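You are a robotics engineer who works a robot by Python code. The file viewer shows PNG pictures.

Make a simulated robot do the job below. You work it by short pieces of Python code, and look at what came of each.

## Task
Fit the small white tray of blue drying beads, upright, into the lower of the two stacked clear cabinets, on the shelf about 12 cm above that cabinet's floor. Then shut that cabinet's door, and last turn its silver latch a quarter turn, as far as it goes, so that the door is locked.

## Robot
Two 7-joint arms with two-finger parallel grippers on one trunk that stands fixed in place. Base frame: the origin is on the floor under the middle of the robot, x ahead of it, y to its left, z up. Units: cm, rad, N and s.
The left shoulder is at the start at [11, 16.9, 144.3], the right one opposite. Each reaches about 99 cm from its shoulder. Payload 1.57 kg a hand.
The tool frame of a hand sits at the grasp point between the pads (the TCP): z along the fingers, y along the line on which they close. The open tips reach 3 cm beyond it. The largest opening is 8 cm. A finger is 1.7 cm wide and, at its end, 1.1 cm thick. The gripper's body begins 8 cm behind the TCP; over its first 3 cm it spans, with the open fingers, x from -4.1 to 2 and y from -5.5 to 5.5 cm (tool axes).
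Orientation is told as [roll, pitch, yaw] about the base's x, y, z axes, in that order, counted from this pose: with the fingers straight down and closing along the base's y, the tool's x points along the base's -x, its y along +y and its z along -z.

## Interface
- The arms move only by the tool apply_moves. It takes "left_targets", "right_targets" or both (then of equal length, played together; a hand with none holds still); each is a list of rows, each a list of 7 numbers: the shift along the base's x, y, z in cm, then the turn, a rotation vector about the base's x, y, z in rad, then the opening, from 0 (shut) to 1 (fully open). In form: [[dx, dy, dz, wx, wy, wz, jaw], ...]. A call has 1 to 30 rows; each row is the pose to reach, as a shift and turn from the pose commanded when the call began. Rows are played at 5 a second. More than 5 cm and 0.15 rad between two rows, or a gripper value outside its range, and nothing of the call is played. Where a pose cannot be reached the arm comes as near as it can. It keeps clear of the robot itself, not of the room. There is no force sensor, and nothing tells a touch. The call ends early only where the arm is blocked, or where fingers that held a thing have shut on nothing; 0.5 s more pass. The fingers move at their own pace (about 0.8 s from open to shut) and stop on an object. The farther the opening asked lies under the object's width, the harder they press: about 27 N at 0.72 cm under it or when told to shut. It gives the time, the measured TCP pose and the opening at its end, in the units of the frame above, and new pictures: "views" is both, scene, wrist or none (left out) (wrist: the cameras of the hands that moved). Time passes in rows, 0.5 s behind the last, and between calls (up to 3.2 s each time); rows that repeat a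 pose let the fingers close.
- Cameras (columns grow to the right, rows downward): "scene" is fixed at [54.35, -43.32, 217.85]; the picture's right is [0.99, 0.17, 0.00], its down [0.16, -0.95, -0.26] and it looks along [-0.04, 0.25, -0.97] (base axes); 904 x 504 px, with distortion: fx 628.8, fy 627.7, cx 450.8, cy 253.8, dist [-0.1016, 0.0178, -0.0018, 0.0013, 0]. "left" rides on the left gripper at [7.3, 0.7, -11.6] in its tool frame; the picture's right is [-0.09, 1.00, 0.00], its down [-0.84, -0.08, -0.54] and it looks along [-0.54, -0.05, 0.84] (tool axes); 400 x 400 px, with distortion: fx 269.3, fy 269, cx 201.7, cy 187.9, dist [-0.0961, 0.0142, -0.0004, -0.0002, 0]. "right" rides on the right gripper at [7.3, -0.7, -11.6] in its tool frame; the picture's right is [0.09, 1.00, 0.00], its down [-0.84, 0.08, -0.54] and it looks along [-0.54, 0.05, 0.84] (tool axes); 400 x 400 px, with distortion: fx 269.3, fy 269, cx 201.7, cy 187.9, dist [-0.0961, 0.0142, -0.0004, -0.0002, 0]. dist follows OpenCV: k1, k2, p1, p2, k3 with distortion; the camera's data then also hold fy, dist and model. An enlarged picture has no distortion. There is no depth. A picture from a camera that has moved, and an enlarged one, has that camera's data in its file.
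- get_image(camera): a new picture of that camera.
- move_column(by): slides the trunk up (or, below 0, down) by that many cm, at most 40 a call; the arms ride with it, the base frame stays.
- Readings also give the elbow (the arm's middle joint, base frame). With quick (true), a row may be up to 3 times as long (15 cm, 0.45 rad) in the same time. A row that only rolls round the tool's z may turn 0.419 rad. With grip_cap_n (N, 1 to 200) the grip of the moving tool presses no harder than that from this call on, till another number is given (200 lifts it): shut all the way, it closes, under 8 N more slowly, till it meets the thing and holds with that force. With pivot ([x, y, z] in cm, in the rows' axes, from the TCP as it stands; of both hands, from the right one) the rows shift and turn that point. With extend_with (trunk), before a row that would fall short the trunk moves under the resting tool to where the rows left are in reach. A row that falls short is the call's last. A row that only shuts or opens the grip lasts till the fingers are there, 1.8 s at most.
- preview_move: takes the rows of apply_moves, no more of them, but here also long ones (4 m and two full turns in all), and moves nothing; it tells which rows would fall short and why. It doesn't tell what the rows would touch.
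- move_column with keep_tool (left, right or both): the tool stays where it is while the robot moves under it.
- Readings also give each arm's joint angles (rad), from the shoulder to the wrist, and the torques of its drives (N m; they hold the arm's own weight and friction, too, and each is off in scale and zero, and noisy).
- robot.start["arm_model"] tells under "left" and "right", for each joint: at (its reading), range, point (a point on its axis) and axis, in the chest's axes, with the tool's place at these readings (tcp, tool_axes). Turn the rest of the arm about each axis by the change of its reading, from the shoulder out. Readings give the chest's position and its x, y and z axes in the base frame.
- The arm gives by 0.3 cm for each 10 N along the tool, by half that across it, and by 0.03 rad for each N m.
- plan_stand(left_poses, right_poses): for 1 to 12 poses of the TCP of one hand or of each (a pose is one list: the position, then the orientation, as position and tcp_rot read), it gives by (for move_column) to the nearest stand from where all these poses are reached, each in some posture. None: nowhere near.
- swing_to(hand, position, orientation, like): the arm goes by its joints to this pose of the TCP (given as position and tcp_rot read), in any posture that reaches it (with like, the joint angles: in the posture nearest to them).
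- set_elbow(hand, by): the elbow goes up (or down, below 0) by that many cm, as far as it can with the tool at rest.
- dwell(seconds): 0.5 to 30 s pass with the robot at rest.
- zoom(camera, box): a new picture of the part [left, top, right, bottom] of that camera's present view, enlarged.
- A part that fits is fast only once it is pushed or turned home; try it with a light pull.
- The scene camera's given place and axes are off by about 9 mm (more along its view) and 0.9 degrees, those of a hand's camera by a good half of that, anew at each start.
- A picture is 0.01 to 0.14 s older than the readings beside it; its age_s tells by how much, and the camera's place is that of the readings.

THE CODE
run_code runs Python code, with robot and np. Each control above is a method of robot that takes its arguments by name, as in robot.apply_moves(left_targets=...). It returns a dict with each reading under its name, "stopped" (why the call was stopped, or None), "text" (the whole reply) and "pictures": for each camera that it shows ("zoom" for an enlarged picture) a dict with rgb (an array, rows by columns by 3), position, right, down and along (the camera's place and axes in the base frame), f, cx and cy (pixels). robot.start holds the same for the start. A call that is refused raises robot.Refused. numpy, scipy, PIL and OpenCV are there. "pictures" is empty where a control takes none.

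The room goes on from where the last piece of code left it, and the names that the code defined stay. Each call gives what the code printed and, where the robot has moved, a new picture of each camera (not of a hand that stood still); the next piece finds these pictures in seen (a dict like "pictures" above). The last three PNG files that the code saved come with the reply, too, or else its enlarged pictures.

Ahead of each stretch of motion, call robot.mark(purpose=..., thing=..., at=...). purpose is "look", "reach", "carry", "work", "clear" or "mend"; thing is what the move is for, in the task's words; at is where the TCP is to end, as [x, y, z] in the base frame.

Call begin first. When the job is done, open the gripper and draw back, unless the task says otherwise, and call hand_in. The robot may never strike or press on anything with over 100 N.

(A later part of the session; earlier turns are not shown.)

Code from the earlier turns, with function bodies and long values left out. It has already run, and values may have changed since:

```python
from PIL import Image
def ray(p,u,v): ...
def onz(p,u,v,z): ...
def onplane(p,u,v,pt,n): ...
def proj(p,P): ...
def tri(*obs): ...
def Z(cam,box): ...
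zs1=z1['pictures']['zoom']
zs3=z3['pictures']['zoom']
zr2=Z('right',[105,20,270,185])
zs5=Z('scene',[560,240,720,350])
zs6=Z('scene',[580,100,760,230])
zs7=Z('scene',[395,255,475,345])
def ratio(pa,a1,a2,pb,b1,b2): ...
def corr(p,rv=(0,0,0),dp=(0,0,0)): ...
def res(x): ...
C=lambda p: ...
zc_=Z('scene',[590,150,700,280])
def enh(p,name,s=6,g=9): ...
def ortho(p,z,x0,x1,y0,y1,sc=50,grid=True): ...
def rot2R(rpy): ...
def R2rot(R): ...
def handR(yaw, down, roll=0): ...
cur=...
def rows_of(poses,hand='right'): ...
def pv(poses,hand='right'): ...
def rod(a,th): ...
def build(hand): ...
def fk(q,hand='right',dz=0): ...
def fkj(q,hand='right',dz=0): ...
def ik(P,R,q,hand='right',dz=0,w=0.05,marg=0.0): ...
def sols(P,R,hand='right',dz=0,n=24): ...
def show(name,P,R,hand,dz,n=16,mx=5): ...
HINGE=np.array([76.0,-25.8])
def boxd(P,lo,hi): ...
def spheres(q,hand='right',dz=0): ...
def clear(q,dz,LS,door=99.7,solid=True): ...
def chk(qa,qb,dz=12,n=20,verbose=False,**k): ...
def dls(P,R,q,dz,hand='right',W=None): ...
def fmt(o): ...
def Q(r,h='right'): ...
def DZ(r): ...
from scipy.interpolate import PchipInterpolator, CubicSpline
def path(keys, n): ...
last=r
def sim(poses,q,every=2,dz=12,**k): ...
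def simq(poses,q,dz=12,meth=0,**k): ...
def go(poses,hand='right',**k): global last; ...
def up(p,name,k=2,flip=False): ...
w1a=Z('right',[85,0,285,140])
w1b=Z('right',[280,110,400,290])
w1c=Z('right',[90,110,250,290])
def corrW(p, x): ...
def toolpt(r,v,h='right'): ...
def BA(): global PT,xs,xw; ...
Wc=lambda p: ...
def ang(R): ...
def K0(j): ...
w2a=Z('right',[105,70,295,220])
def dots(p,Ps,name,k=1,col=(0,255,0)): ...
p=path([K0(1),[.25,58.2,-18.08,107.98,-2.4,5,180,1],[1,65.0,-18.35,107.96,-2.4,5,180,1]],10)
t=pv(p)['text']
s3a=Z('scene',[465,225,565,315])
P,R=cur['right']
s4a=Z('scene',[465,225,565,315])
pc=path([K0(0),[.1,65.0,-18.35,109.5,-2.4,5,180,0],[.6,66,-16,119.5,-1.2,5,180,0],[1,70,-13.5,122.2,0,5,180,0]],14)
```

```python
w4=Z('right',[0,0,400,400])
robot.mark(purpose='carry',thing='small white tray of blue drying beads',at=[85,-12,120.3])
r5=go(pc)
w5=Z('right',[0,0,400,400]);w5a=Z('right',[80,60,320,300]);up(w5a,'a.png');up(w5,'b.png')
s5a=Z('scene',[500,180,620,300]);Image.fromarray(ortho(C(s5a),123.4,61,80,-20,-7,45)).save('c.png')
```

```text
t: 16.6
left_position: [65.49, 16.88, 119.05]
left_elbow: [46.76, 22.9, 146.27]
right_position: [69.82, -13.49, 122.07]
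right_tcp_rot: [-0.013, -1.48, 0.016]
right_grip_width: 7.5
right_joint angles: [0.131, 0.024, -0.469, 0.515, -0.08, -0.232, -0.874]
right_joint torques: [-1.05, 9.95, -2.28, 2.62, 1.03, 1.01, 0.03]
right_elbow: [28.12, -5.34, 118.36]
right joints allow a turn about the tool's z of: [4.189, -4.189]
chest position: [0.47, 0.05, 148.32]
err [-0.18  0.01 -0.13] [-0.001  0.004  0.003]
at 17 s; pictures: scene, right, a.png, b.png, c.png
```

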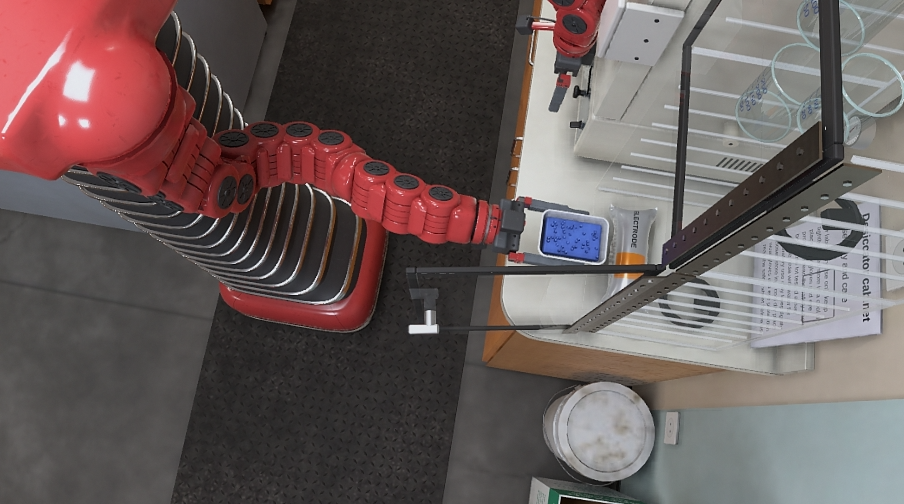

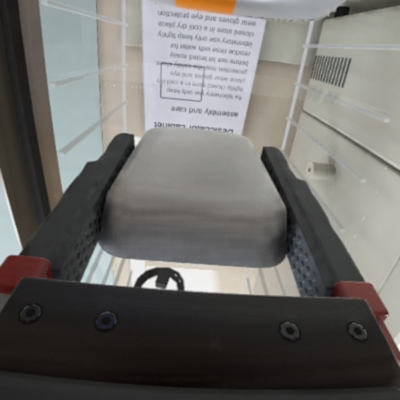

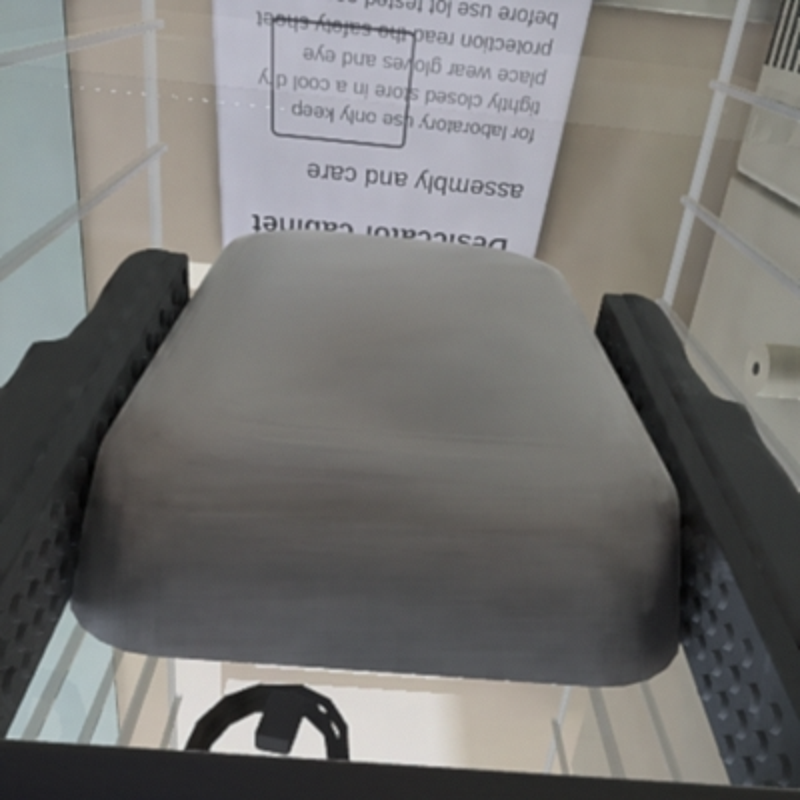

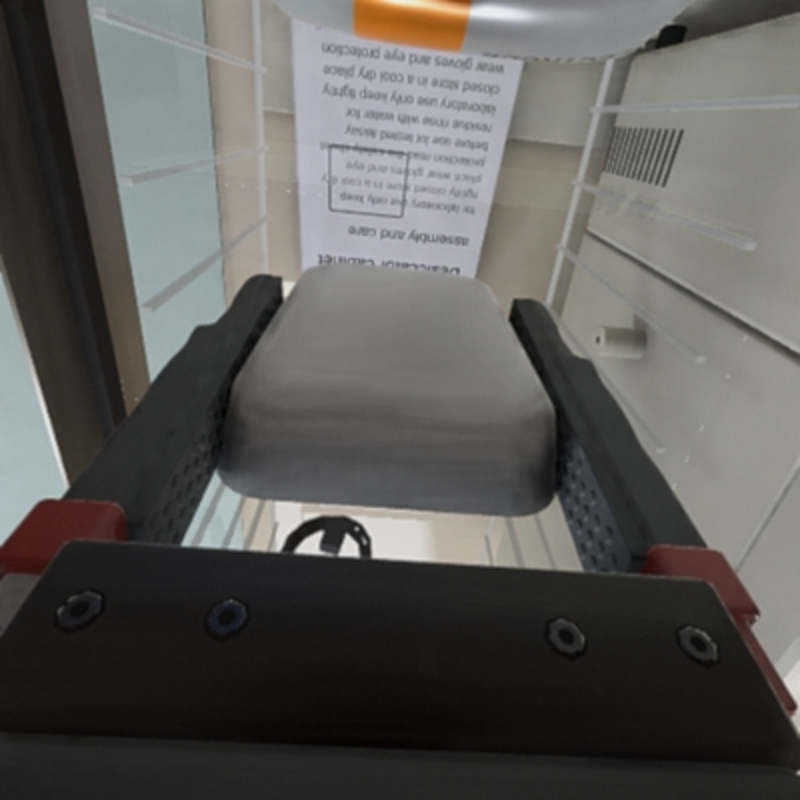

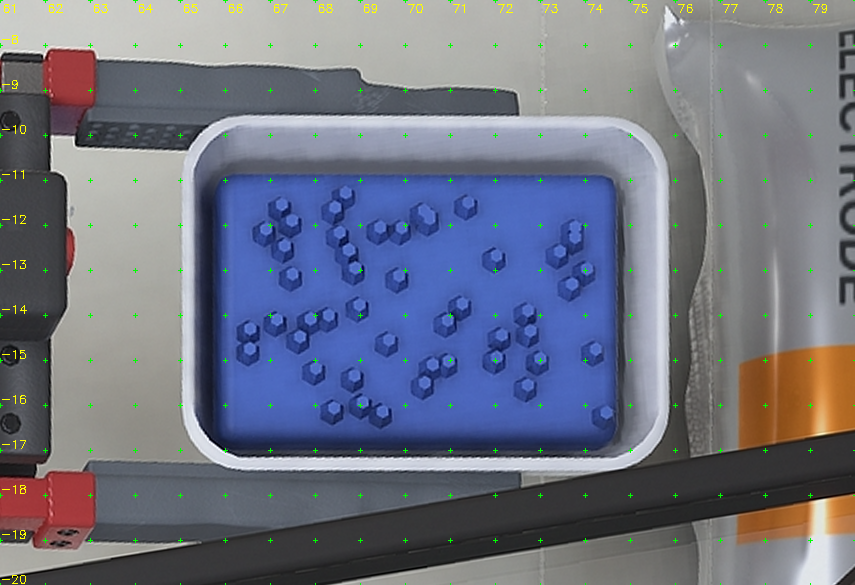

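```python
X=lambda p,u,v,x:onplane(Wc(p),u/2,v/2,[x,0,0],[1,0,0]).round(2)
print('far bottom',X(w5a,400,238,74.9),X(w5a,400,238,75.2),'near rim',X(w5a,380,671,65.1),'near bottom',X(w5a,390,490,65.9))
print('shelf edge',X(w5a,100,89,77.9),X(w5a,250,105,77.9),X(w5a,250,88,77.9))
print('rails',tri((Wc(w5),126/2,180/2),(Wc(w2a),197/2,527/2),(Wc(w1c),178/2,565/2)),tri((Wc(w5),750/2,244/2),(Wc(w1b),508/2,638/2),(C(zs6),257,266)))
print('rail back',tri((Wc(w5a),163/2,149/2),(Wc(w1c),323/2,634/2)))
print('scene shelf edge',onz(C(zc_),357,62,119),onz(C(zc_),333,440,119))
enh(w5a,'e.png',g=14);Image.open('e.png').crop((0,0,400,130)).resize((1200,390),Image.BICUBIC).save('e.png')
```

```text
far bottom [ 74.9  -13.44 120.98] [ 75.2  -13.43 121.07] near rim [ 65.1  -13.51 123.48] near bottom [ 65.9  -13.57 121.46]
shelf edge [ 77.9  -20.29 119.08] [ 77.9  -16.97 119.11] [ 77.9  -16.98 118.75]
rails (array([ 78.22, -24.66, 119.32]), [0.03, 0.08, 0.07]) (array([ 77.88,   1.35, 119.42]), [0.07, 0.04, 0.03])
rail back (array([100.92, -24.55, 124.71]), [0.12, 0.12])
scene shelf edge [ 77.90111535   1.82006244 119.        ] [ 78.42505991 -15.52464169 119.        ]
at 17 s; pictures: e.png
```

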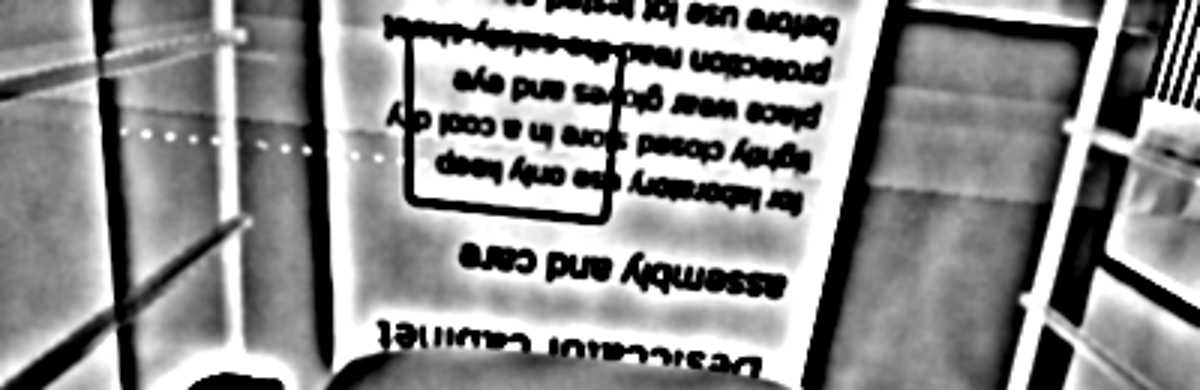

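```python
p=path([K0(0),[.2,73.5,-13,122.2,0,5,180,0],[.68,84.3,-12,121.9,0,5,180,0],[.85,85.2,-12,120.9,0,5,180,0],[1,85.2,-12,120.42,0,5,180,0]],16)
t=pv(p)['text'];print(t,simq(p,Q(last),solid=False))
if t.startswith('every'): r6=go(p)
w6=Z('right',[0,0,400,400]);up(w6,'b.png');s6a=Z('scene',[590,170,740,310]);up(s6a,'c.png',1)
```

```text
every row is in reach (array([ 0.46,  0.21, -0.4 ,  0.23, -0.66, -0.07,  0.03]), np.float64(0.01), np.float64(0.21), 'cab:0.1 counter:4.8 tray:2.5 trunk:2.8')
t: 20.3
left_position: [65.48, 16.87, 119.06]
left_elbow: [46.76, 22.9, 146.27]
right_position: [84.98, -11.78, 120.36]
right_tcp_rot: [-0.006, -1.486, 0.009]
right_grip_width: 7.5
right_joint angles: [0.461, 0.206, -0.407, 0.229, -0.63, -0.066, -0.01]
right_joint torques: [0.14, 7.66, -3.37, 1.54, -0.05, -0.92, 0.08]
right_elbow: [40.87, -11.81, 120.27]
right joints allow a turn about the tool's z of: [2.967, -4.887]
chest position: [0.4, -0.0, 148.23]
err [-0.22  0.22 -0.06] [-0.001 -0.002  0.003]
at 20 s; pictures: scene, right, b.png, c.png
```

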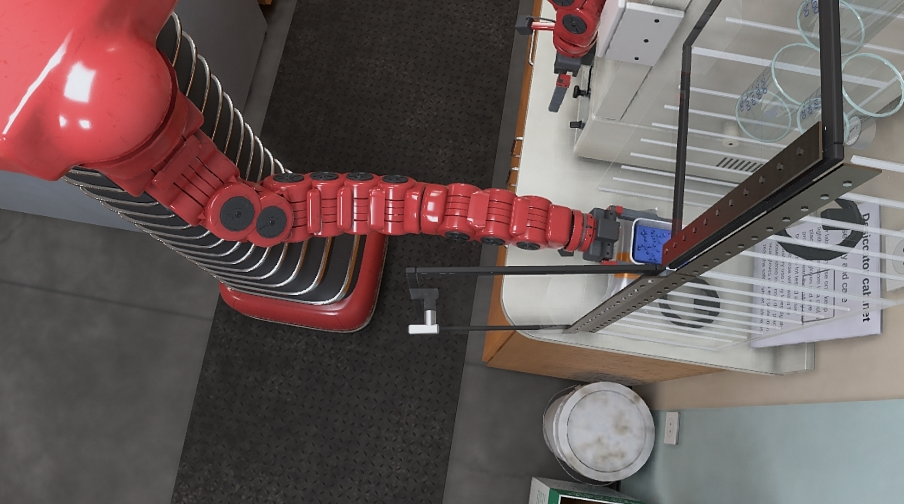

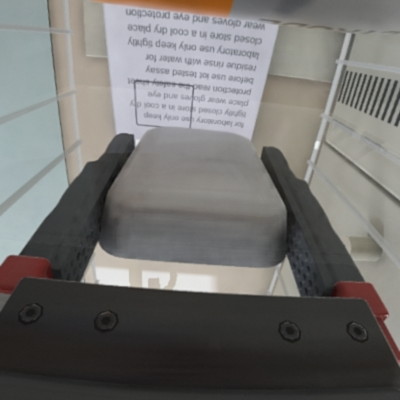

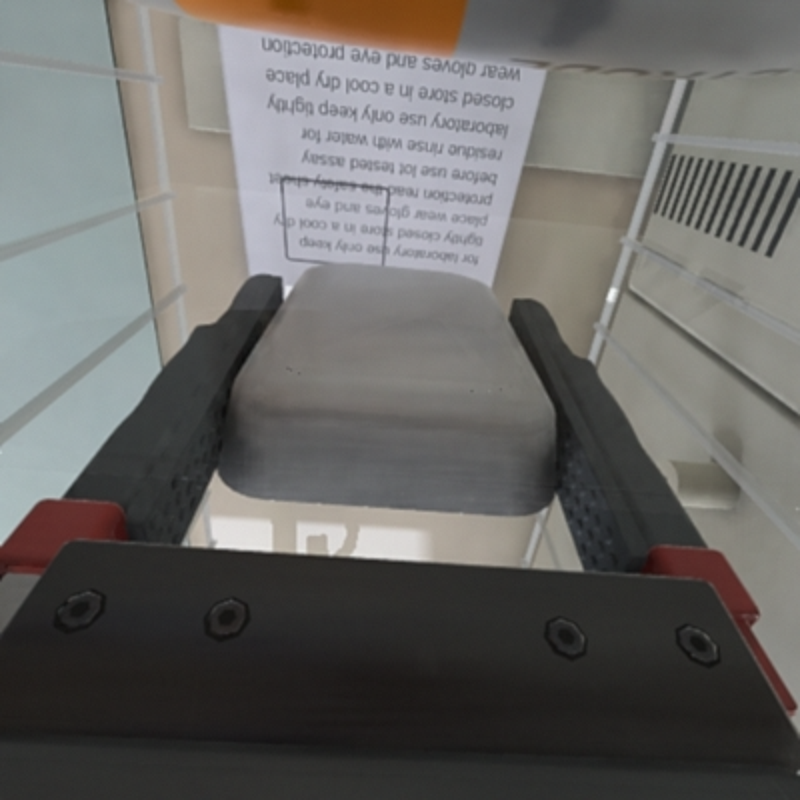

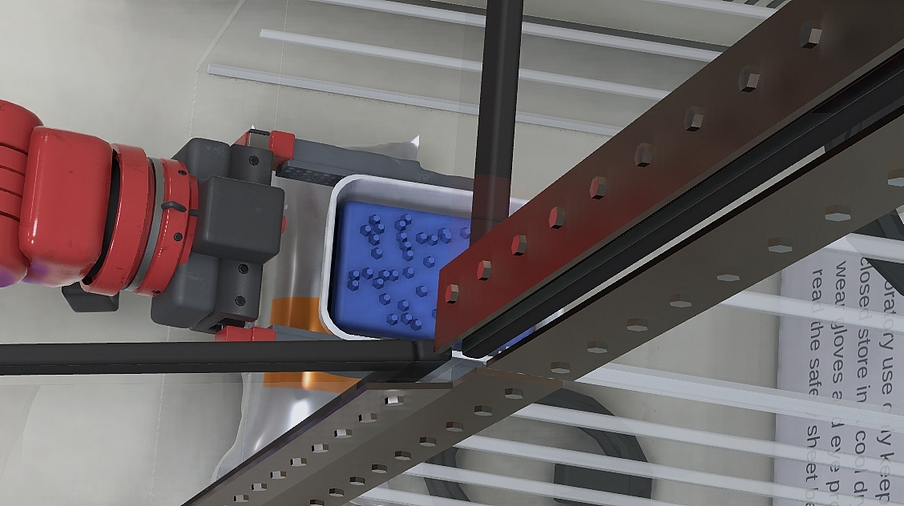

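```python
def camof(P,R):
    return dict(position=np.array(P)+R@[7.3,-.7,-11.6],right=R@[.0924,.9957,0],down=R@[-.8364,.0766,-.5427],along=R@[-.5402,.0517,.8399],f=269.3,cx=201.7,cy=187.9)
pr=path([[0,85.2,-12,120.35,0,5,180,1],[1,75.5,-12,120.45,0,5,180,1]],8)
qr=sim(pr,Q(last),8,solid=False)
pg=path([[0,75.5,-12,120.45,0,5,180,1],[.3,64,-12.5,120.5,14,-2,180,.9],[.62,50,-17,122,42,-10,180,.7],[1,41.5,-28,126,55,-12,180,.55]],22)
qg=sim(pg,qr,2,solid=False)
print(pv(pr+pg)['text'])
for P,R,j in pg[11::2]: print(P.round(0),proj(camof(P,R),[[72.5,0,178.5],[50,-32.7,131]]).round(0).tolist())
for roll in (90,270):
    ph=path([[0,41.5,-28,126,55,-12,180,.55],[.55,42.5,-36,129.5,55,-4,(180+3*roll)/4,.5],[1,48,-35,131,55,0,roll,.5]],14)
    print('roll',roll);qh=sim(ph,qg,4,solid=False)
    q=qh
    for d in np.linspace(99.7,0,21):
        a=np.radians(90+d);u=np.array([np.cos(a),np.sin(a)]);n=np.array([-u[1],u[0]])
        P=np.r_[HINGE+26*u+3.4*n,131];q,e=dls(P,handR(d*.55,0,roll),q,12)
        if round(d)%20==0:print('   ',round(d),P.round(1),q.round(2),round(e,2),fkj(q,'right',12)[2][9].round(0))
```

```text
7 [ 75.5 -12.  120.4] [ 0.31  0.07 -0.48  0.41 -0.13 -0.16 -0.82] 0.0 dq 0.09 [ 33.  -6. 119.] cab:0.2 counter:4.9 tray:2.3
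1 [ 72.2 -12.1 120.5] [ 0.19  0.04 -0.4   0.46  0.08 -0.2  -0.87] 0.0 dq 0.11 [ 30.  -7. 116.] cab:2.5 counter:4.5 tray:1.7 trunk:3.8
3 [ 68.7 -12.2 120.5] [ 0.14  0.01 -0.32  0.51  0.31 -0.23 -0.89] 0.01 dq 0.11 [ 27.  -9. 114.] tray:2.4 trunk:2.4
5 [ 65.1 -12.4 120.5] [ 0.16 -0.03 -0.23  0.54  0.56 -0.25 -0.92] 0.0 dq 0.13 [ 24. -12. 112.] tray:4.6 trunk:1.5
7 [ 61.2 -12.9 120.6] [ 0.26 -0.06 -0.14  0.56  0.9  -0.28 -0.99] 0.0 dq 0.19 [ 21. -15. 111.] trunk:0.9
9 [ 56.8 -14.  121. ] [ 0.5  -0.08 -0.11  0.56  1.24 -0.38 -1.14] 0.0 dq 0.17 [ 19. -17. 110.] door:4.3 trunk:-0.1
11 [ 52.7 -15.6 121.5] [ 0.77 -0.08 -0.13  0.55  1.44 -0.51 -1.19] 0.0 dq 0.18 [ 19. -19. 110.] door:2.8 trunk:-0.1
13 [ 49.5 -17.3 122.1] [ 0.96 -0.06 -0.14  0.53  1.55 -0.59 -1.17] 0.0 dq 0.11 [ 19. -21. 110.] door:2.4 trunk:1.1
15 [ 46.9 -19.4 122.8] [ 1.1  -0.05 -0.14  0.52  1.65 -0.65 -1.11] 0.0 dq 0.09 [ 20. -23. 110.] door:2.1 latch:4.8 trunk:2.8
17 [ 44.7 -21.9 123.7] [ 1.2  -0.01 -0.11  0.49  1.78 -0.68 -1.06] 0.0 dq 0.09 [ 19. -27. 110.] door:2.0 trunk:4.5
19 [ 42.8 -24.8 124.8] [ 1.22  0.02 -0.04  0.47  1.94 -0.68 -1.03] 0.0 dq 0.08 [ 18. -31. 111.] door:1.6 latch:3.5
21 [ 41.5 -28.  126. ] [ 1.24  0.06  0.02  0.44  2.07 -0.68 -1.02] 0.0 dq 0.06 [ 17. -35. 112.] door:0.6 latch:1.4
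every row is in reach
[ 53. -16. 122.] [[186.0, 286.0], [-146.0, 566.0]]
[ 50. -17. 122.] [[174.0, 266.0], [-85.0, 470.0]]
[ 47. -19. 123.] [[165.0, 252.0], [-45.0, 396.0]]
[ 45. -22. 124.] [[159.0, 238.0], [-13.0, 330.0]]
[ 43. -25. 125.] [[155.0, 225.0], [16.0, 271.0]]
[ 42. -28. 126.] [[157.0, 213.0], [47.0, 218.0]]
roll 90
3 [ 41.8 -33.8 128.1] [ 1.2   0.14  0.1   0.39  2.16 -0.68 -1.74] 0.0 dq 0.17 [ 17. -41. 115.] door:3.1 latch:1.3
7 [ 42.6 -36.  129.6] [ 1.16  0.18  0.14  0.37  2.18 -0.68 -2.21] 0.0 dq 0.08 [ 17. -44. 118.] door:4.3 latch:2.2
11 [ 45.7 -35.7 130.6] [ 1.12  0.2   0.11  0.38  2.08 -0.67 -2.46] 0.0 dq 0.05 [ 20. -45. 119.] door:1.9 latch:1.2
13 [ 48. -35. 131.] [ 1.07  0.21  0.1   0.38  2.03 -0.66 -2.53] 0.0 dq 0.03 [ 22. -45. 120.] door:1.2 latch:0.5
    100 [ 50.9 -33.5 131. ] [ 1.    0.21  0.09  0.38  1.97 -0.64 -2.54] 0.0 [ 24. -44. 120.]
    80 [ 49.8 -24.5 131. ] [ 0.97  0.08  0.16  0.55  1.95 -0.5  -2.3 ] 0.0 [ 19. -37. 117.]
    60 [ 51.8 -15.7 131. ] [ 0.74 -0.01  0.11  0.65  1.51 -0.42 -2.11] 1.68 [ 20. -28. 115.]
    40 [ 56.7  -8.  131. ] [ 0.14 -0.03  0.15  0.65  0.7  -0.28 -1.72] 3.5 [ 23. -22. 114.]
    20 [ 63.9  -2.5 131. ] [-0.35  0.04 -0.02  0.62 -0.19 -0.34 -1.5 ] 0.0 [ 28. -11. 116.]
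    0 [ 72.6   0.2 131. ] [-0.4   0.14 -0.11  0.48 -0.69 -0.28 -1.29] 0.0 [ 33.  -3. 119.]
roll 270
3 [ 41.8 -33.8 128.1] [ 1.16  0.14  0.14  0.39  2.21 -0.67 -0.32] 0.0 dq 0.15 [ 16. -42. 115.] door:2.3 latch:2.1
7 [ 42.6 -36.  129.6] [ 1.08  0.18  0.22  0.37  2.28 -0.67  0.16] 0.01 dq 0.1 [ 16. -44. 118.] door:3.8 latch:2.6
11 [ 45.7 -35.7 130.6] [ 0.96  0.19  0.26  0.36  2.28 -0.64  0.45] 0.0 dq 0.06 [ 18. -45. 120.] door:2.0 latch:0.9
13 [ 48. -35. 131.] [ 0.9   0.2   0.27  0.36  2.25 -0.63  0.53] 0.0 dq 0.03 [ 20. -45. 121.] door:1.2 latch:0.5
    100 [ 50.9 -33.5 131. ] [ 0.83  0.2   0.26  0.36  2.2  -0.61  0.53] 0.01 [ 22. -45. 121.]
    80 [ 49.8 -24.5 131. ] [ 0.88  0.08  0.35  0.55  2.23 -0.41  0.73] 0.0 [ 16. -39. 120.]
    60 [ 51.8 -15.7 131. ] [ 0.74 -0.01  0.11  0.65  1.51 -0.42  1.04] 1.67 [ 20. -28. 115.]
    40 [ 56.7  -8.  131. ] [ 0.14 -0.03  0.15  0.65  0.7  -0.28  1.43] 3.49 [ 23. -22. 114.]
    20 [ 63.9  -2.5 131. ] [-0.35  0.04 -0.02  0.62 -0.19 -0.34  1.64] 0.0 [ 28. -11. 116.]
    0 [ 72.6   0.2 131. ] [-0.4   0.14 -0.11  0.48 -0.69 -0.28  1.85] 0.0 [ 33.  -3. 119.]
at 20 s; pictures: scene
```

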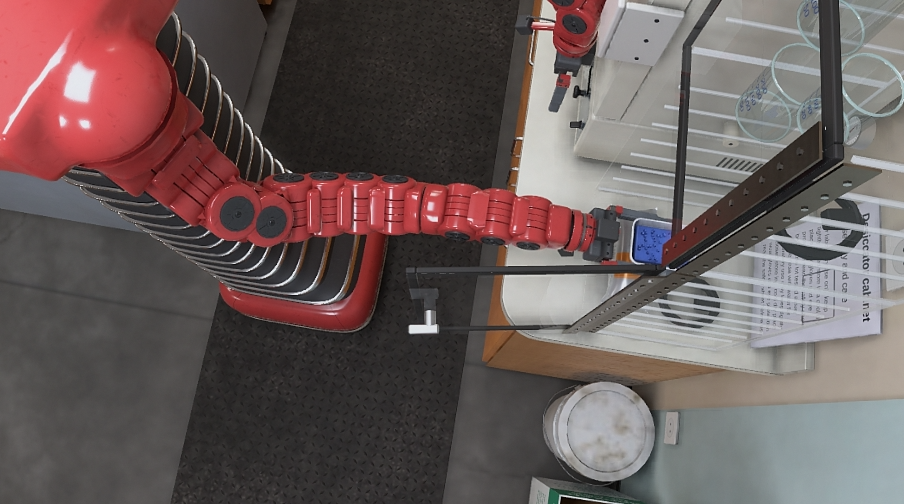

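```python
R=handR(0,5,180)
robot.mark(purpose='clear',thing='small white tray of blue drying beads',at=[75.5,-12,120.4])
pr=path([[0,85.2,-12,120.33,0,5,180,1],[.2,84.2,-12,120.36,0,5,180,1],[1,75.5,-11.95,120.45,0,5,180,1]],10)
r7=go([(np.array([85.2,-12,120.33]),R,0),(np.array([85.2,-12,120.33]),R,1)]+pr)
s7a=Z('scene',[590,170,740,310]);up(s7a,'c.png',1);w7=Z('right',[100,40,310,220]);up(w7,'b.png')
```

```text
t: 23.3
left_position: [65.46, 16.89, 119.07]
left_elbow: [46.81, 22.91, 146.07]
right_position: [75.33, -11.82, 120.28]
right_tcp_rot: [-0.001, -1.484, 0.006]
right_grip_width: 7.99
right_joint angles: [0.274, 0.07, -0.45, 0.414, -0.108, -0.162, -0.777]
right_joint torques: [-0.65, 6.24, -3.28, -0.59, 0.23, -0.66, 0.01]
right_elbow: [32.17, -6.51, 117.63]
right joints allow a turn about the tool's z of: [4.189, -4.363]
chest position: [0.48, 0.14, 148.28]
err [-0.17  0.13 -0.17] [-0.    -0.     0.005]
at 23 s; pictures: scene, right, c.png, b.png
```

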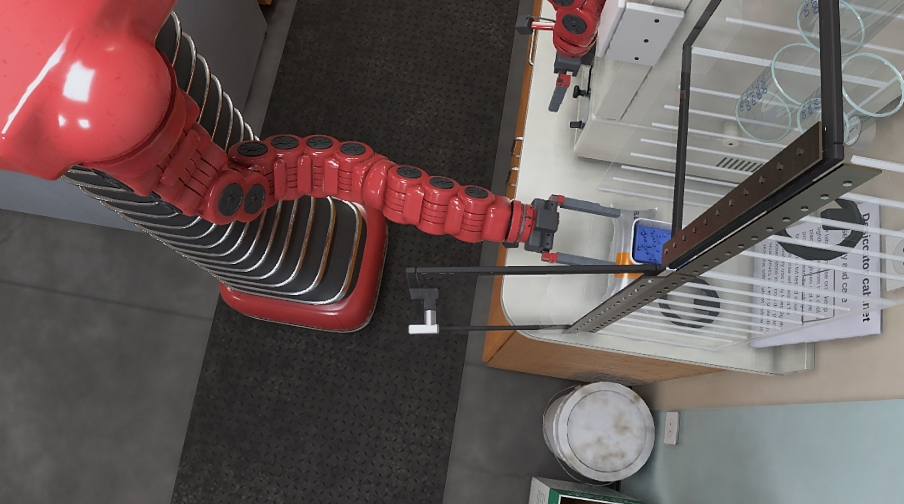

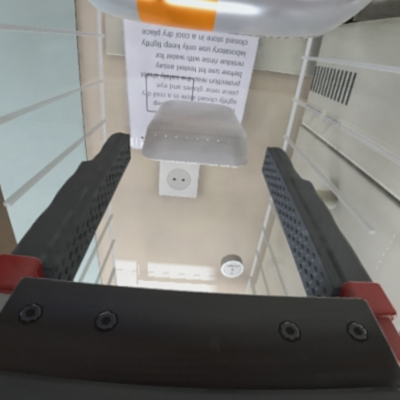

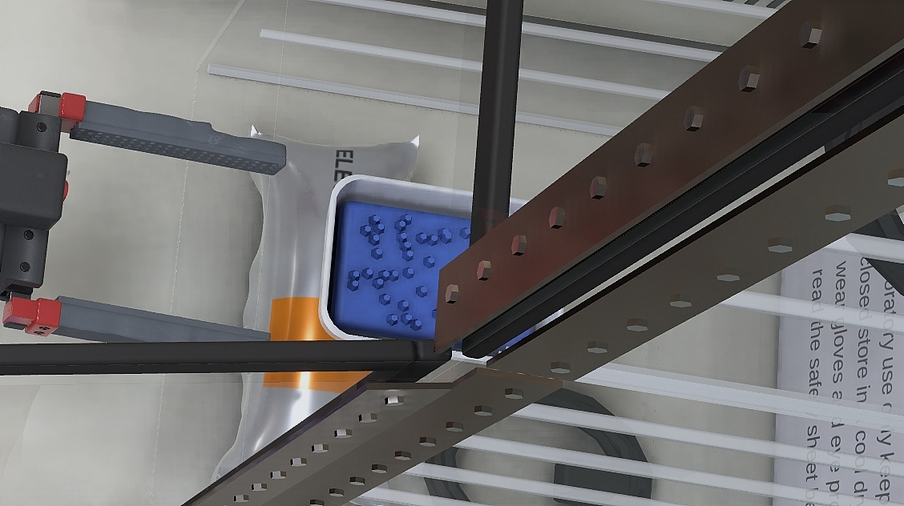

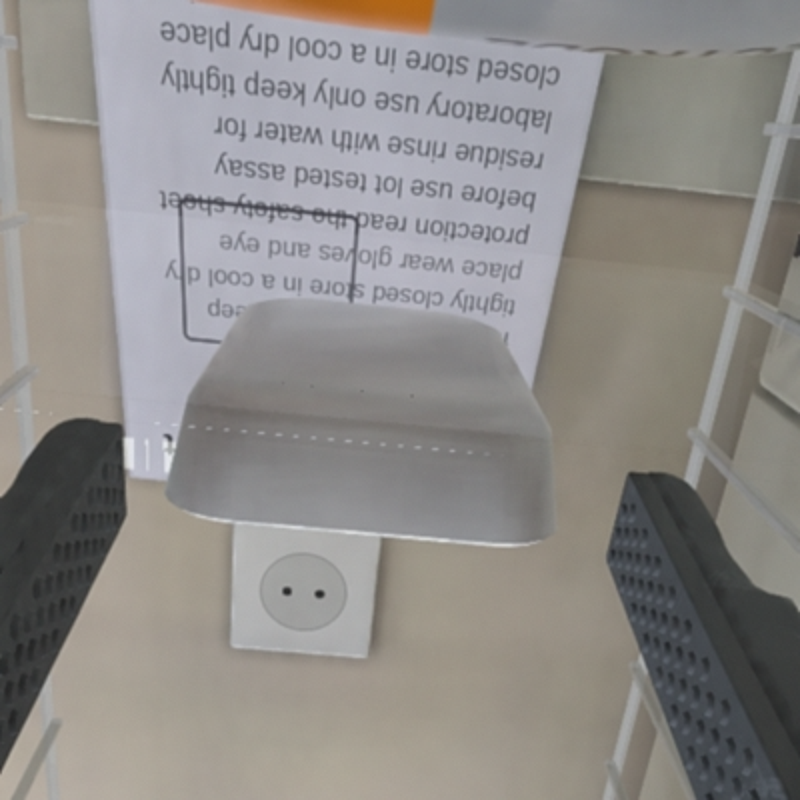

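```python
pg=path([K0(1),[.3,63.5,-11.8,120.5,14,-2,180,1],[.62,49,-15.5,121.5,40,-10,180,1],[.82,42,-20.5,123,49,-11,180,1],[1,38.8,-28,125,52,-12,180,1]],22)
t=pv(pg)['text'];print(t);o=simq(pg,Q(last),solid=False);print(o)
for P,R,j in pg[15::2]: print(P.round(0),proj(camof(P,R),[[72.5,0,178.5],[50,-32.7,131]]).round(0).tolist())
dm=float(o[3].split('door:')[1].split()[0])
if t.startswith('every') and o[1]<.5 and dm>2.5:
    robot.mark(purpose='reach',thing="the lower cabinet's door, at its silver latch",at=[50,-33.5,131])
    r8=go(pg)
    w8=Z('right',[0,0,400,400]);up(w8,'b.png')
```

```text
every row is in reach
(array([ 1.3 ,  0.04,  0.06,  0.45,  2.14, -0.68, -1.04]), np.float64(0.01), np.float64(0.22), 'door:3.2 latch:3.6 cab:1.2 counter:4.5 tray:1.7 trunk:-1.0')
[ 45. -18. 122.] [[159.0, 252.0], [-87.0, 381.0]]
[ 42. -20. 123.] [[153.0, 238.0], [-53.0, 314.0]]
[ 40. -24. 124.] [[153.0, 225.0], [-12.0, 255.0]]
[ 39. -28. 125.] [[158.0, 210.0], [35.0, 201.0]]
t: 28.4
left_position: [65.35, 16.87, 118.89]
left_elbow: [46.79, 23.11, 146.44]
right_position: [38.44, -28.14, 124.9]
right_tcp_rot: [-3.139, -1.358, -2.238]
right_grip_width: 7.99
right_joint angles: [1.176, 0.037, 0.194, 0.447, 2.323, -0.634, -1.162]
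right_joint torques: [-0.65, 6.58, 0.53, 1.19, 1.7, 0.06, 0.01]
right_elbow: [10.77, -34.52, 111.8]
right joints allow a turn about the tool's z of: [4.363, -1.92]
chest position: [0.29, 0.06, 148.26]
err [-0.36 -0.14 -0.1 ] [ 0.002 -0.002 -0.001]
at 28 s; pictures: scene, right, b.png
```

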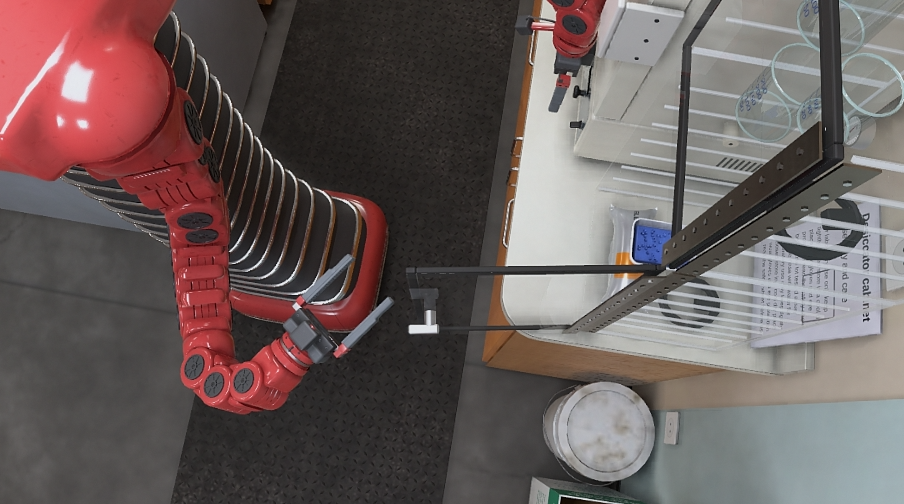

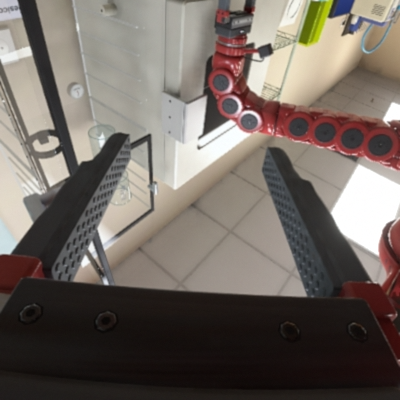

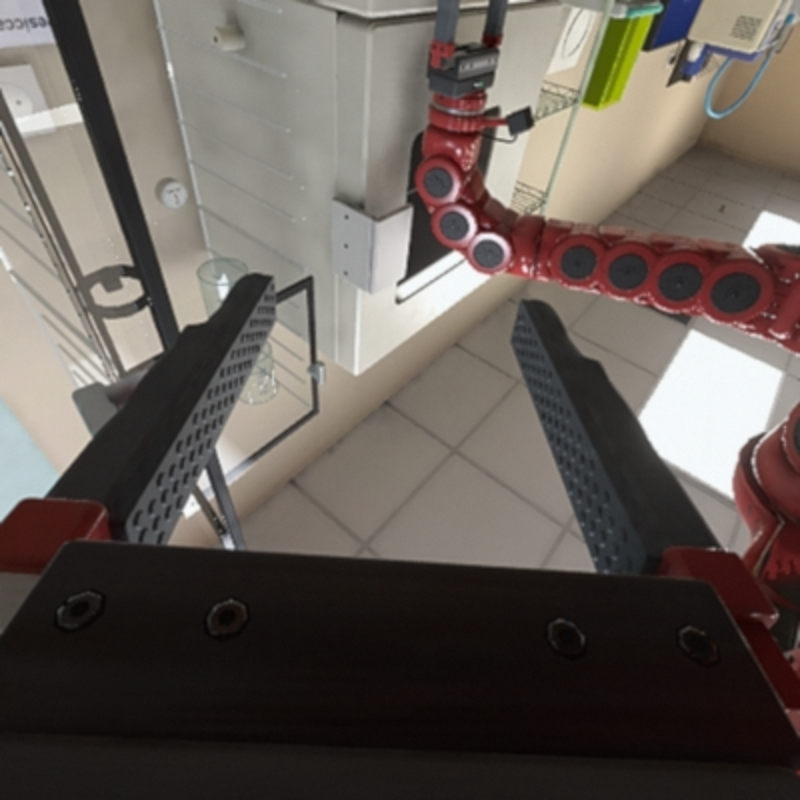

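```python
w8a=Z('right',[120,150,186,216]);w8b=Z('right',[5,150,95,240])
print({a:b for a,b in w8a.items() if a!='rgb'})
Image.fromarray(w8a['rgb']).crop((120,140,280,300)).resize((800,800),Image.BICUBIC).save('a.png');up(w8b,'b.png');up(w8a,'c.png')
```

```text
{'position': array([ 32.9 , -36.26, 115.27]), 'right': array([-0.7733,  0.6277, -0.0898]), 'down': array([-0.4949, -0.5089,  0.7044]), 'along': array([0.3965, 0.5891, 0.7041]), 'f': 1611.5, 'cx': 493.9, 'cy': 229.7, 'age_s': 0.034}
at 28 s; pictures: a.png, b.png, c.png
```

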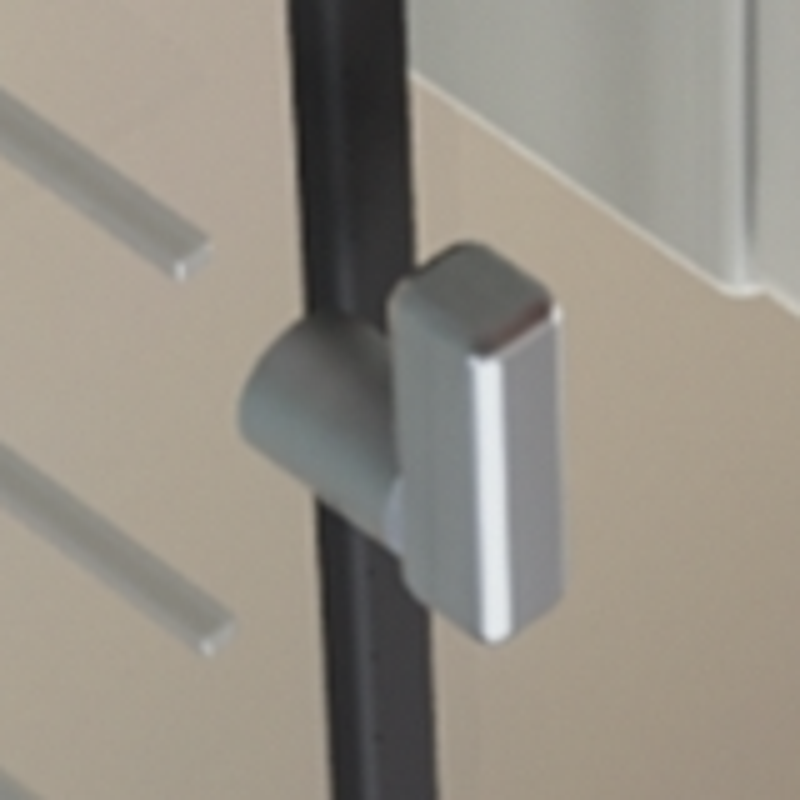

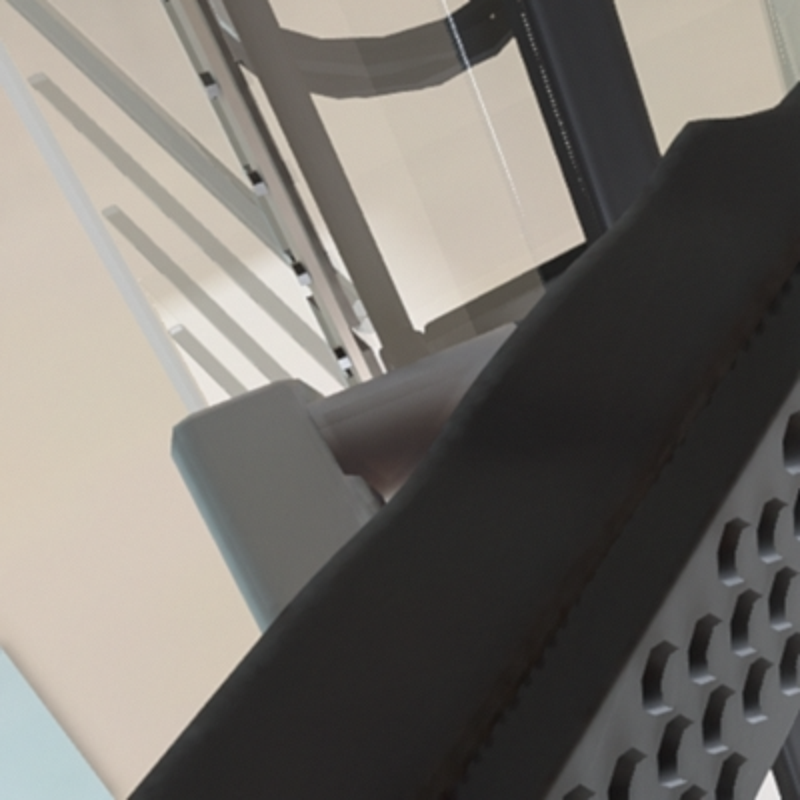

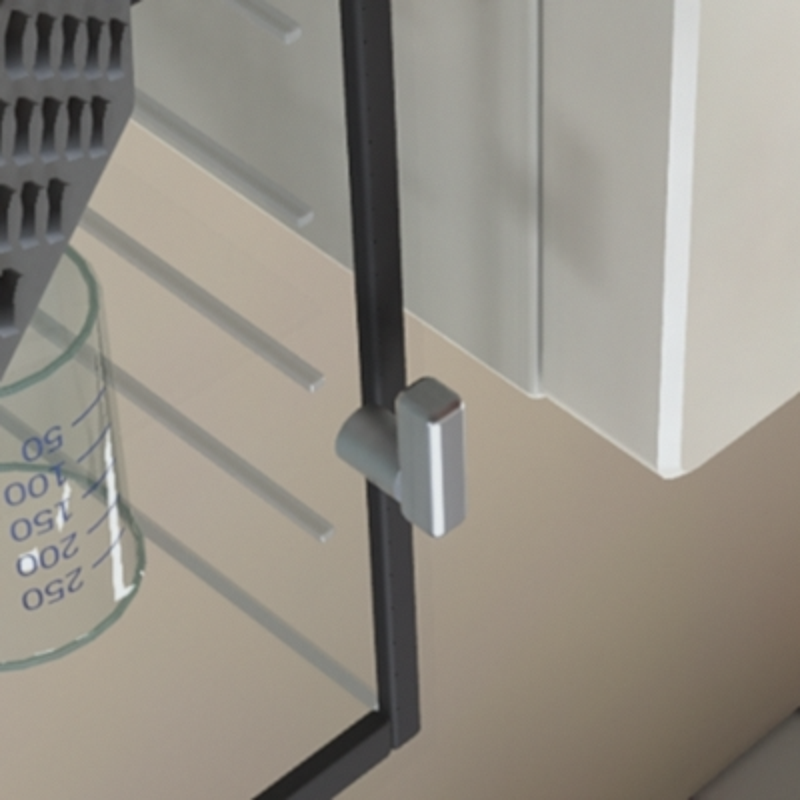

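```python
print('outer bottom hinge-side corner',tri((Wc(w8b),176/2,432/2),(C(zs7),472,444)))
print('inner bottom',tri((Wc(w8b),296/2,382/2),(C(zs7),471,398)))
print('shaft base',tri((Wc(w8b),515/2,326/2),(C(zs7),456,315)))
for z in (130.5,131.5,132.5):
    print(z,[onz(C(zs7),u,v,z).round(2)[:2].tolist() for u,v in[(303,417),(473,417),(425,312),(425,392),(425,441),(393,350),(457,350)]])
print('upper latch: outer face corners',[X(w8a,u,v,71.7).tolist() for u,v in[(435,422),(463,405),(437,535),(466,518)]])
print('upper shaft base',X(w8a,362,432,74.9),'gasket',X(w8a,370,100,75.6),X(w8a,400,735,75.6),X(w8,308,282,75.6))
print('upper door corner',tri((Wc(w8),309/2,281/2),(C(zs3),372,125)))
b1=onz(C(zs1),640,356,107.6);b2=onz(C(zs1),285,358,107.6);print(b1,b2,np.degrees(np.arctan2(*(b2-b1)[1::-1])))
n=np.cross(b2-b1,[0,0,1]);n/=np.linalg.norm(n)
print('top',onplane(C(zs1),190,197,b1,n),onplane(C(zs5),562,122,b1,n))
for z in (153.5,154.5): print(z,'hinge top',onz(C(zs5),568,170,z).round(2),onz(C(zs5),600,146,z).round(2),'door leaf end',onz(C(zs5),460,168,z).round(2),'gasket end',onz(C(zs5),565,122,z).round(2),'upper gasket corner',onz(C(zs5),590,125,z+1).round(2),'upper leaf',onz(C(zs5),546,125,z+1).round(2),'free edge gasket',onz(C(zs7),291,85,z).round(2),'acrylic outer',onz(C(zs7),500,129,z).round(2),onz(C(zs5),300,164,z).round(2))
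```

```text
outer bottom hinge-side corner (array([ 52.25, -33.24, 132.86]), [0.09, 0.09])
inner bottom (array([ 52.05, -32.14, 132.83]), [0.08, 0.08])
shaft base (array([ 51.37, -30.19, 132.94]), [0.07, 0.07])
130.5 [[47.89, -32.87], [52.07, -32.2], [50.46, -29.79], [50.79, -31.77], [50.99, -32.98], [49.82, -30.86], [51.4, -30.61]]
131.5 [[47.97, -32.99], [52.1, -32.33], [50.51, -29.95], [50.83, -31.91], [51.03, -33.1], [49.88, -31.01], [51.44, -30.76]]
132.5 [[48.05, -33.11], [52.13, -32.46], [50.56, -30.1], [50.88, -32.04], [51.08, -33.22], [49.94, -31.15], [51.48, -30.9]]
upper latch: outer face corners [[71.7, -0.43, 167.93], [71.7, 0.45, 168.0], [71.7, -0.51, 171.63], [71.7, 0.43, 171.75]]
upper shaft base [7.490e+01 1.500e-01 1.709e+02] gasket [ 75.6    1.59 161.94] [ 75.6    1.41 183.88] [ 75.6    1.31 155.12]
upper door corner (array([ 75.87,   1.55, 155.16]), [0.15, 0.15])
[ 73.8489766  -25.28986737 107.6       ] [ 51.65097869 -28.96506079 107.6       ] -170.59914911631378
top [ 48.4152771  -29.50077708 153.02232495] [ 75.41157518 -25.03115701 154.05024912]
153.5 hinge top [ 75.81 -26.   153.5 ] [ 76.51 -25.31 153.5 ] door leaf end [ 73.31 -26.36 153.5 ] gasket end [ 75.66 -24.86 153.5 ] upper gasket corner [ 75.91 -25.13 154.5 ] upper leaf [ 74.91 -25.29 154.5 ] free edge gasket [ 48.42 -29.58 153.5 ] acrylic outer [ 52.43 -29.79 153.5 ] [ 69.6  -26.85 153.5 ]
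154.5 hinge top [ 75.48 -26.28 154.5 ] [ 76.17 -25.59 154.5 ] door leaf end [ 73.02 -26.62 154.5 ] gasket end [ 75.34 -25.15 154.5 ] upper gasket corner [ 75.58 -25.42 155.5 ] upper leaf [ 74.59 -25.58 155.5 ] free edge gasket [ 48.52 -29.8  154.5 ] acrylic outer [ 52.47 -30.   154.5 ] [ 69.37 -27.11 154.5 ]
at 28 s; pictures: none, as the robot has not moved
```

```python
H=np.array([75.6,-25.43]);B0=np.array([50.6,-30.2]);A0=99.4;ZL=133.45;OFF=np.array([.25,-.03,.12])
def doorpt(d,s_,h):
    a=np.radians(d-A0);M=np.array([[np.cos(a),-np.sin(a)],[np.sin(a),np.cos(a)]])
    b=np.radians(90+d);u=np.array([np.cos(b),np.sin(b)]);n=np.array([-u[1],u[0]])
    return np.r_[H+M@(B0-H)+s_*u+h*n,ZL]
def dpose(d,yaw,j):
    R=handR(yaw,0,270);return (doorpt(d,1.9,2.55)-1.7*R[:,2]+OFF,R,j)
yawf=PchipInterpolator([0.3,30,45,62,80,99.4],[0.3,30,44.5,54,55,55])
print(doorpt(A0,1.9,2.55),doorpt(.3,0,0),doorpt(.3,1.9,2.55))
G=dpose(A0,55,.45)[0]
ph=path([K0(1),[.35,39.8,-33.5,130,53,-6,225,.6],[.68,43.5,-36,133.2,55,-1,265,.45],[1,*G,55,0,270,.45]],18)
qh=sim(ph,Q(last),3,solid=False)
ds=np.linspace(A0,.3,21)[1:];pd=[dpose(d,float(yawf(d)),0) for d in ds]
qd=sim(pd,qh,2,solid=False,door=180)
print(pv(ph[2::3]+pd+[(pd[-1][0]+[0,-1.9,-1.9],handR(.3,0,180),0)])['text'])
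```

```text
[ 49.1419941  -33.02607834 133.45      ] [7.48439878e+01 9.75914958e-03 1.33450000e+02] [ 72.28407445   1.8963814  133.45      ]
2 [ 39.1 -31.  127.6] [ 1.11  0.08  0.29  0.43  2.46 -0.61 -0.74] 0.01 dq 0.13 [ 11. -39. 115.] door:3.3 latch:2.9
5 [ 39.7 -33.3 129.8] [ 1.02  0.12  0.38  0.41  2.57 -0.61 -0.37] 0.0 dq 0.12 [ 11. -42. 119.] door:3.8 latch:2.9
8 [ 41.1 -35.  131.8] [ 0.88  0.15  0.47  0.37  2.66 -0.61  0.03] 0.0 dq 0.14 [ 12. -45. 122.] door:4.2 latch:2.8
11 [ 43.3 -36.  133.2] [ 0.74  0.17  0.53  0.34  2.68 -0.62  0.33] 0.0 dq 0.07 [ 15. -46. 125.] door:3.6 latch:1.9
14 [ 45.7 -35.7 133.5] [ 0.67  0.18  0.53  0.33  2.65 -0.62  0.41] 0.0 dq 0.02 [ 17. -46. 125.] door:2.0 latch:-0.2
17 [ 48.4 -34.4 133.6] [ 0.6   0.19  0.53  0.33  2.6  -0.59  0.44] 0.0 dq 0.03 [ 19. -46. 125.] door:0.7 latch:-2.1
1 [ 47.5 -29.8 133.6] [ 0.67  0.15  0.54  0.41  2.68 -0.52  0.47] 0.0 dq 0.16 [ 17. -44. 125.] 
3 [ 47.4 -25.  133.6] [ 0.72  0.12  0.56  0.48  2.72 -0.45  0.5 ] 0.0 dq 0.13 [ 16. -43. 125.] 
5 [ 48.1 -20.3 133.6] [ 0.72  0.1   0.58  0.54  2.72 -0.38  0.53] 0.0 dq 0.11 [ 16. -41. 125.] 
7 [ 49.6 -15.8 133.6] [ 0.67  0.09  0.62  0.58  2.71 -0.3   0.56] 0.0 dq 0.13 [ 17. -40. 126.] 
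9 [ 51.8 -11.5 133.6] [ 0.63  0.08  0.63  0.64  2.48 -0.19  0.8 ] 0.0 dq 0.17 [ 19. -38. 127.] 
11 [ 54.6  -7.6 133.6] [ 0.41  0.07  0.63  0.65  1.87 -0.13  1.32] 1.83 dq 0.38 [ 23. -36. 126.] 
13 [ 57.9  -4.2 133.6] [ 0.12  0.03  0.18  0.65  0.82 -0.32  1.52] 2.35 dq 0.34 [ 27. -24. 117.] 
15 [ 61.9  -1.5 133.6] [-0.22  0.04  0.06  0.65  0.17 -0.37  1.62] 0.48 dq 0.32 [ 29. -15. 117.] 
17 [ 66.2   0.6 133.6] [-0.43  0.09  0.04  0.59 -0.26 -0.37  1.77] 0.0 dq 0.2 [ 31.  -9. 118.] oven:3.0
19 [ 70.8   1.9 133.6] [-0.54  0.15  0.    0.51 -0.63 -0.34  1.95] 0.0 dq 0.18 [ 34.  -4. 120.] cab:1.9 oven:2.0 left:1.9
right hand would fall short: row 17, 18, 19, 20, 21, 22, 23, 24, 25, 26, 27 (row 17: joint 4 at its end (1 is at the shoulder); short by 1.9 cm and 0.052 rad; another posture of the arm reaches the last pose; with extend_with the robot looks for a place from which the rows are in reach)
at 28 s; pictures: scene
```

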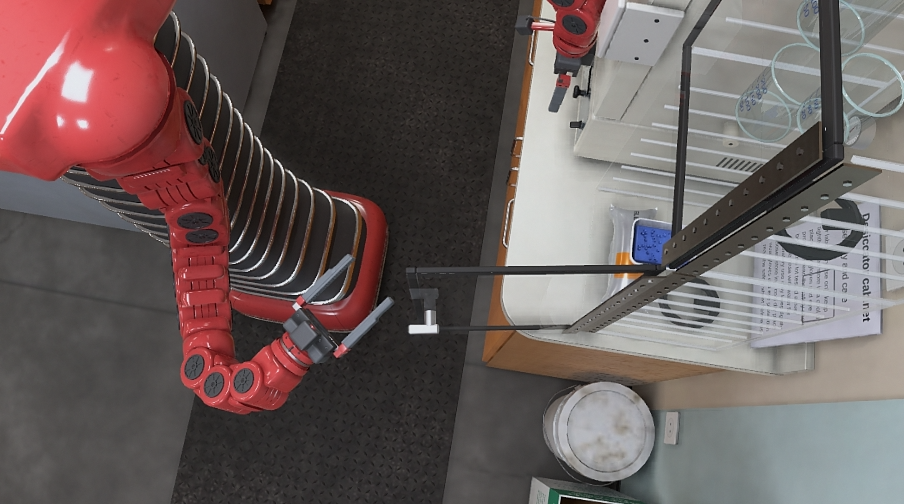

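```python
for ys in ([.3,17,37,50,55,55,55],[.3,20,42,54,57,57,55],[.3,22,45,58,62,60,55],[8,24,42,54,57,57,55]):
    yawf=PchipInterpolator([0.3,12,25,38,50,75,99.4],ys)
    pd=[dpose(d,float(yawf(d)),0) for d in ds]
    print(ys,pv(ph[2::3]+pd+[(pd[-1][0]+[0,-1.9,-1.9],handR(.3,0,180),0)])['text'],simq(pd,qh,solid=False,door=180))
yawf=PchipInterpolator([0.3,12,25,38,50,75,99.4],[.3,20,42,54,57,57,55])
pd=[dpose(d,float(yawf(d)),0) for d in ds];qd=sim(pd,qh,1,solid=False,door=180)
```

```text
[0.3, 17, 37, 50, 55, 55, 55] every row is in reach (array([-0.67,  0.14,  0.28,  0.51, -0.39, -0.4 ,  2.28]), np.float64(0.01), np.float64(0.51), 'cab:1.9 oven:2.0 left:1.9')
[0.3, 20, 42, 54, 57, 57, 55] every row is in reach (array([-0.67,  0.14,  0.28,  0.51, -0.39, -0.4 ,  2.28]), np.float64(0.01), np.float64(0.55), 'cab:1.9 oven:2.0 left:1.9')
[0.3, 22, 45, 58, 62, 60, 55] every row is in reach (array([-0.67,  0.14,  0.28,  0.51, -0.39, -0.4 ,  2.28]), np.float64(0.01), np.float64(0.66), 'cab:1.9 oven:2.0 left:1.9')
[8, 24, 42, 54, 57, 57, 55] every row is in reach (array([-0.54,  0.13,  0.27,  0.53, -0.18, -0.36,  2.17]), np.float64(0.01), np.float64(0.54), 'cab:1.9 oven:2.0 left:3.8')
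0 [ 47.9 -32.1 133.6] [ 0.63  0.17  0.53  0.37  2.65 -0.56  0.46] 0.0 dq 0.15 [ 18. -45. 125.] 
1 [ 47.5 -29.8 133.6] [ 0.66  0.15  0.54  0.4   2.68 -0.53  0.47] 0.0 dq 0.14 [ 17. -44. 125.] 
2 [ 47.4 -27.4 133.6] [ 0.68  0.14  0.54  0.43  2.69 -0.5   0.48] 0.0 dq 0.13 [ 17. -44. 125.] 
3 [ 47.5 -25.1 133.6] [ 0.69  0.12  0.55  0.46  2.71 -0.47  0.5 ] 0.0 dq 0.12 [ 17. -43. 125.] 
4 [ 47.7 -22.7 133.6] [ 0.69  0.11  0.56  0.49  2.71 -0.44  0.51] 0.0 dq 0.11 [ 17. -42. 125.] 
5 [ 48.2 -20.4 133.6] [ 0.68  0.11  0.57  0.52  2.71 -0.4   0.53] 0.0 dq 0.1 [ 17. -42. 125.] 
6 [ 48.8 -18.1 133.6] [ 0.65  0.1   0.58  0.54  2.7  -0.37  0.54] 0.0 dq 0.1 [ 18. -41. 125.] 
7 [ 49.7 -15.9 133.6] [ 0.61  0.1   0.59  0.55  2.69 -0.34  0.55] 0.0 dq 0.1 [ 19. -40. 126.] 
8 [ 50.8 -13.7 133.6] [ 0.55  0.09  0.61  0.56  2.68 -0.31  0.57] 0.0 dq 0.09 [ 20. -40. 126.] 
9 [ 52.  -11.7 133.6] [ 0.47  0.09  0.63  0.57  2.66 -0.28  0.58] 0.0 dq 0.09 [ 21. -39. 127.] 
10 [ 53.4  -9.7 133.6] [ 0.39  0.09  0.63  0.57  2.59 -0.25  0.63] 0.0 dq 0.08 [ 23. -38. 127.] 
11 [ 54.9  -7.9 133.6] [ 0.32  0.09  0.63  0.57  2.48 -0.22  0.72] 0.0 dq 0.11 [ 25. -37. 127.] 
12 [ 56.5  -6.2 133.6] [ 0.24  0.09  0.63  0.58  2.32 -0.19  0.86] 0.0 dq 0.16 [ 26. -36. 127.] 
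13 [ 58.3  -4.6 133.6] [ 0.18  0.09  0.63  0.59  1.98 -0.15  1.18] 0.0 dq 0.34 [ 27. -34. 127.] 
14 [ 60.1  -3.2 133.6] [ 0.09  0.09  0.63  0.6   1.43 -0.14  1.7 ] 0.0 dq 0.55 [ 29. -33. 127.] 
15 [ 62.1  -1.8 133.6] [ 0.01  0.08  0.46  0.62  0.89 -0.24  1.91] 0.0 dq 0.53 [ 31. -28. 123.] 
16 [ 64.1  -0.6 133.6] [-0.15  0.08  0.34  0.62  0.47 -0.31  2.01] 0.01 dq 0.43 [ 32. -23. 121.] oven:4.4
17 [ 66.3   0.4 133.6] [-0.34  0.09  0.3   0.6   0.12 -0.35  2.09] 0.0 dq 0.35 [ 33. -18. 120.] oven:2.9
18 [ 68.5   1.2 133.6] [-0.52  0.11  0.28  0.56 -0.16 -0.38  2.18] 0.0 dq 0.28 [ 35. -13. 120.] cab:4.2 oven:2.3 left:4.7
19 [ 70.8   1.9 133.6] [-0.67  0.14  0.28  0.51 -0.39 -0.4   2.28] 0.0 dq 0.23 [ 36.  -9. 121.] cab:1.9 oven:2.0 left:1.9
at 28 s; pictures: scene
```

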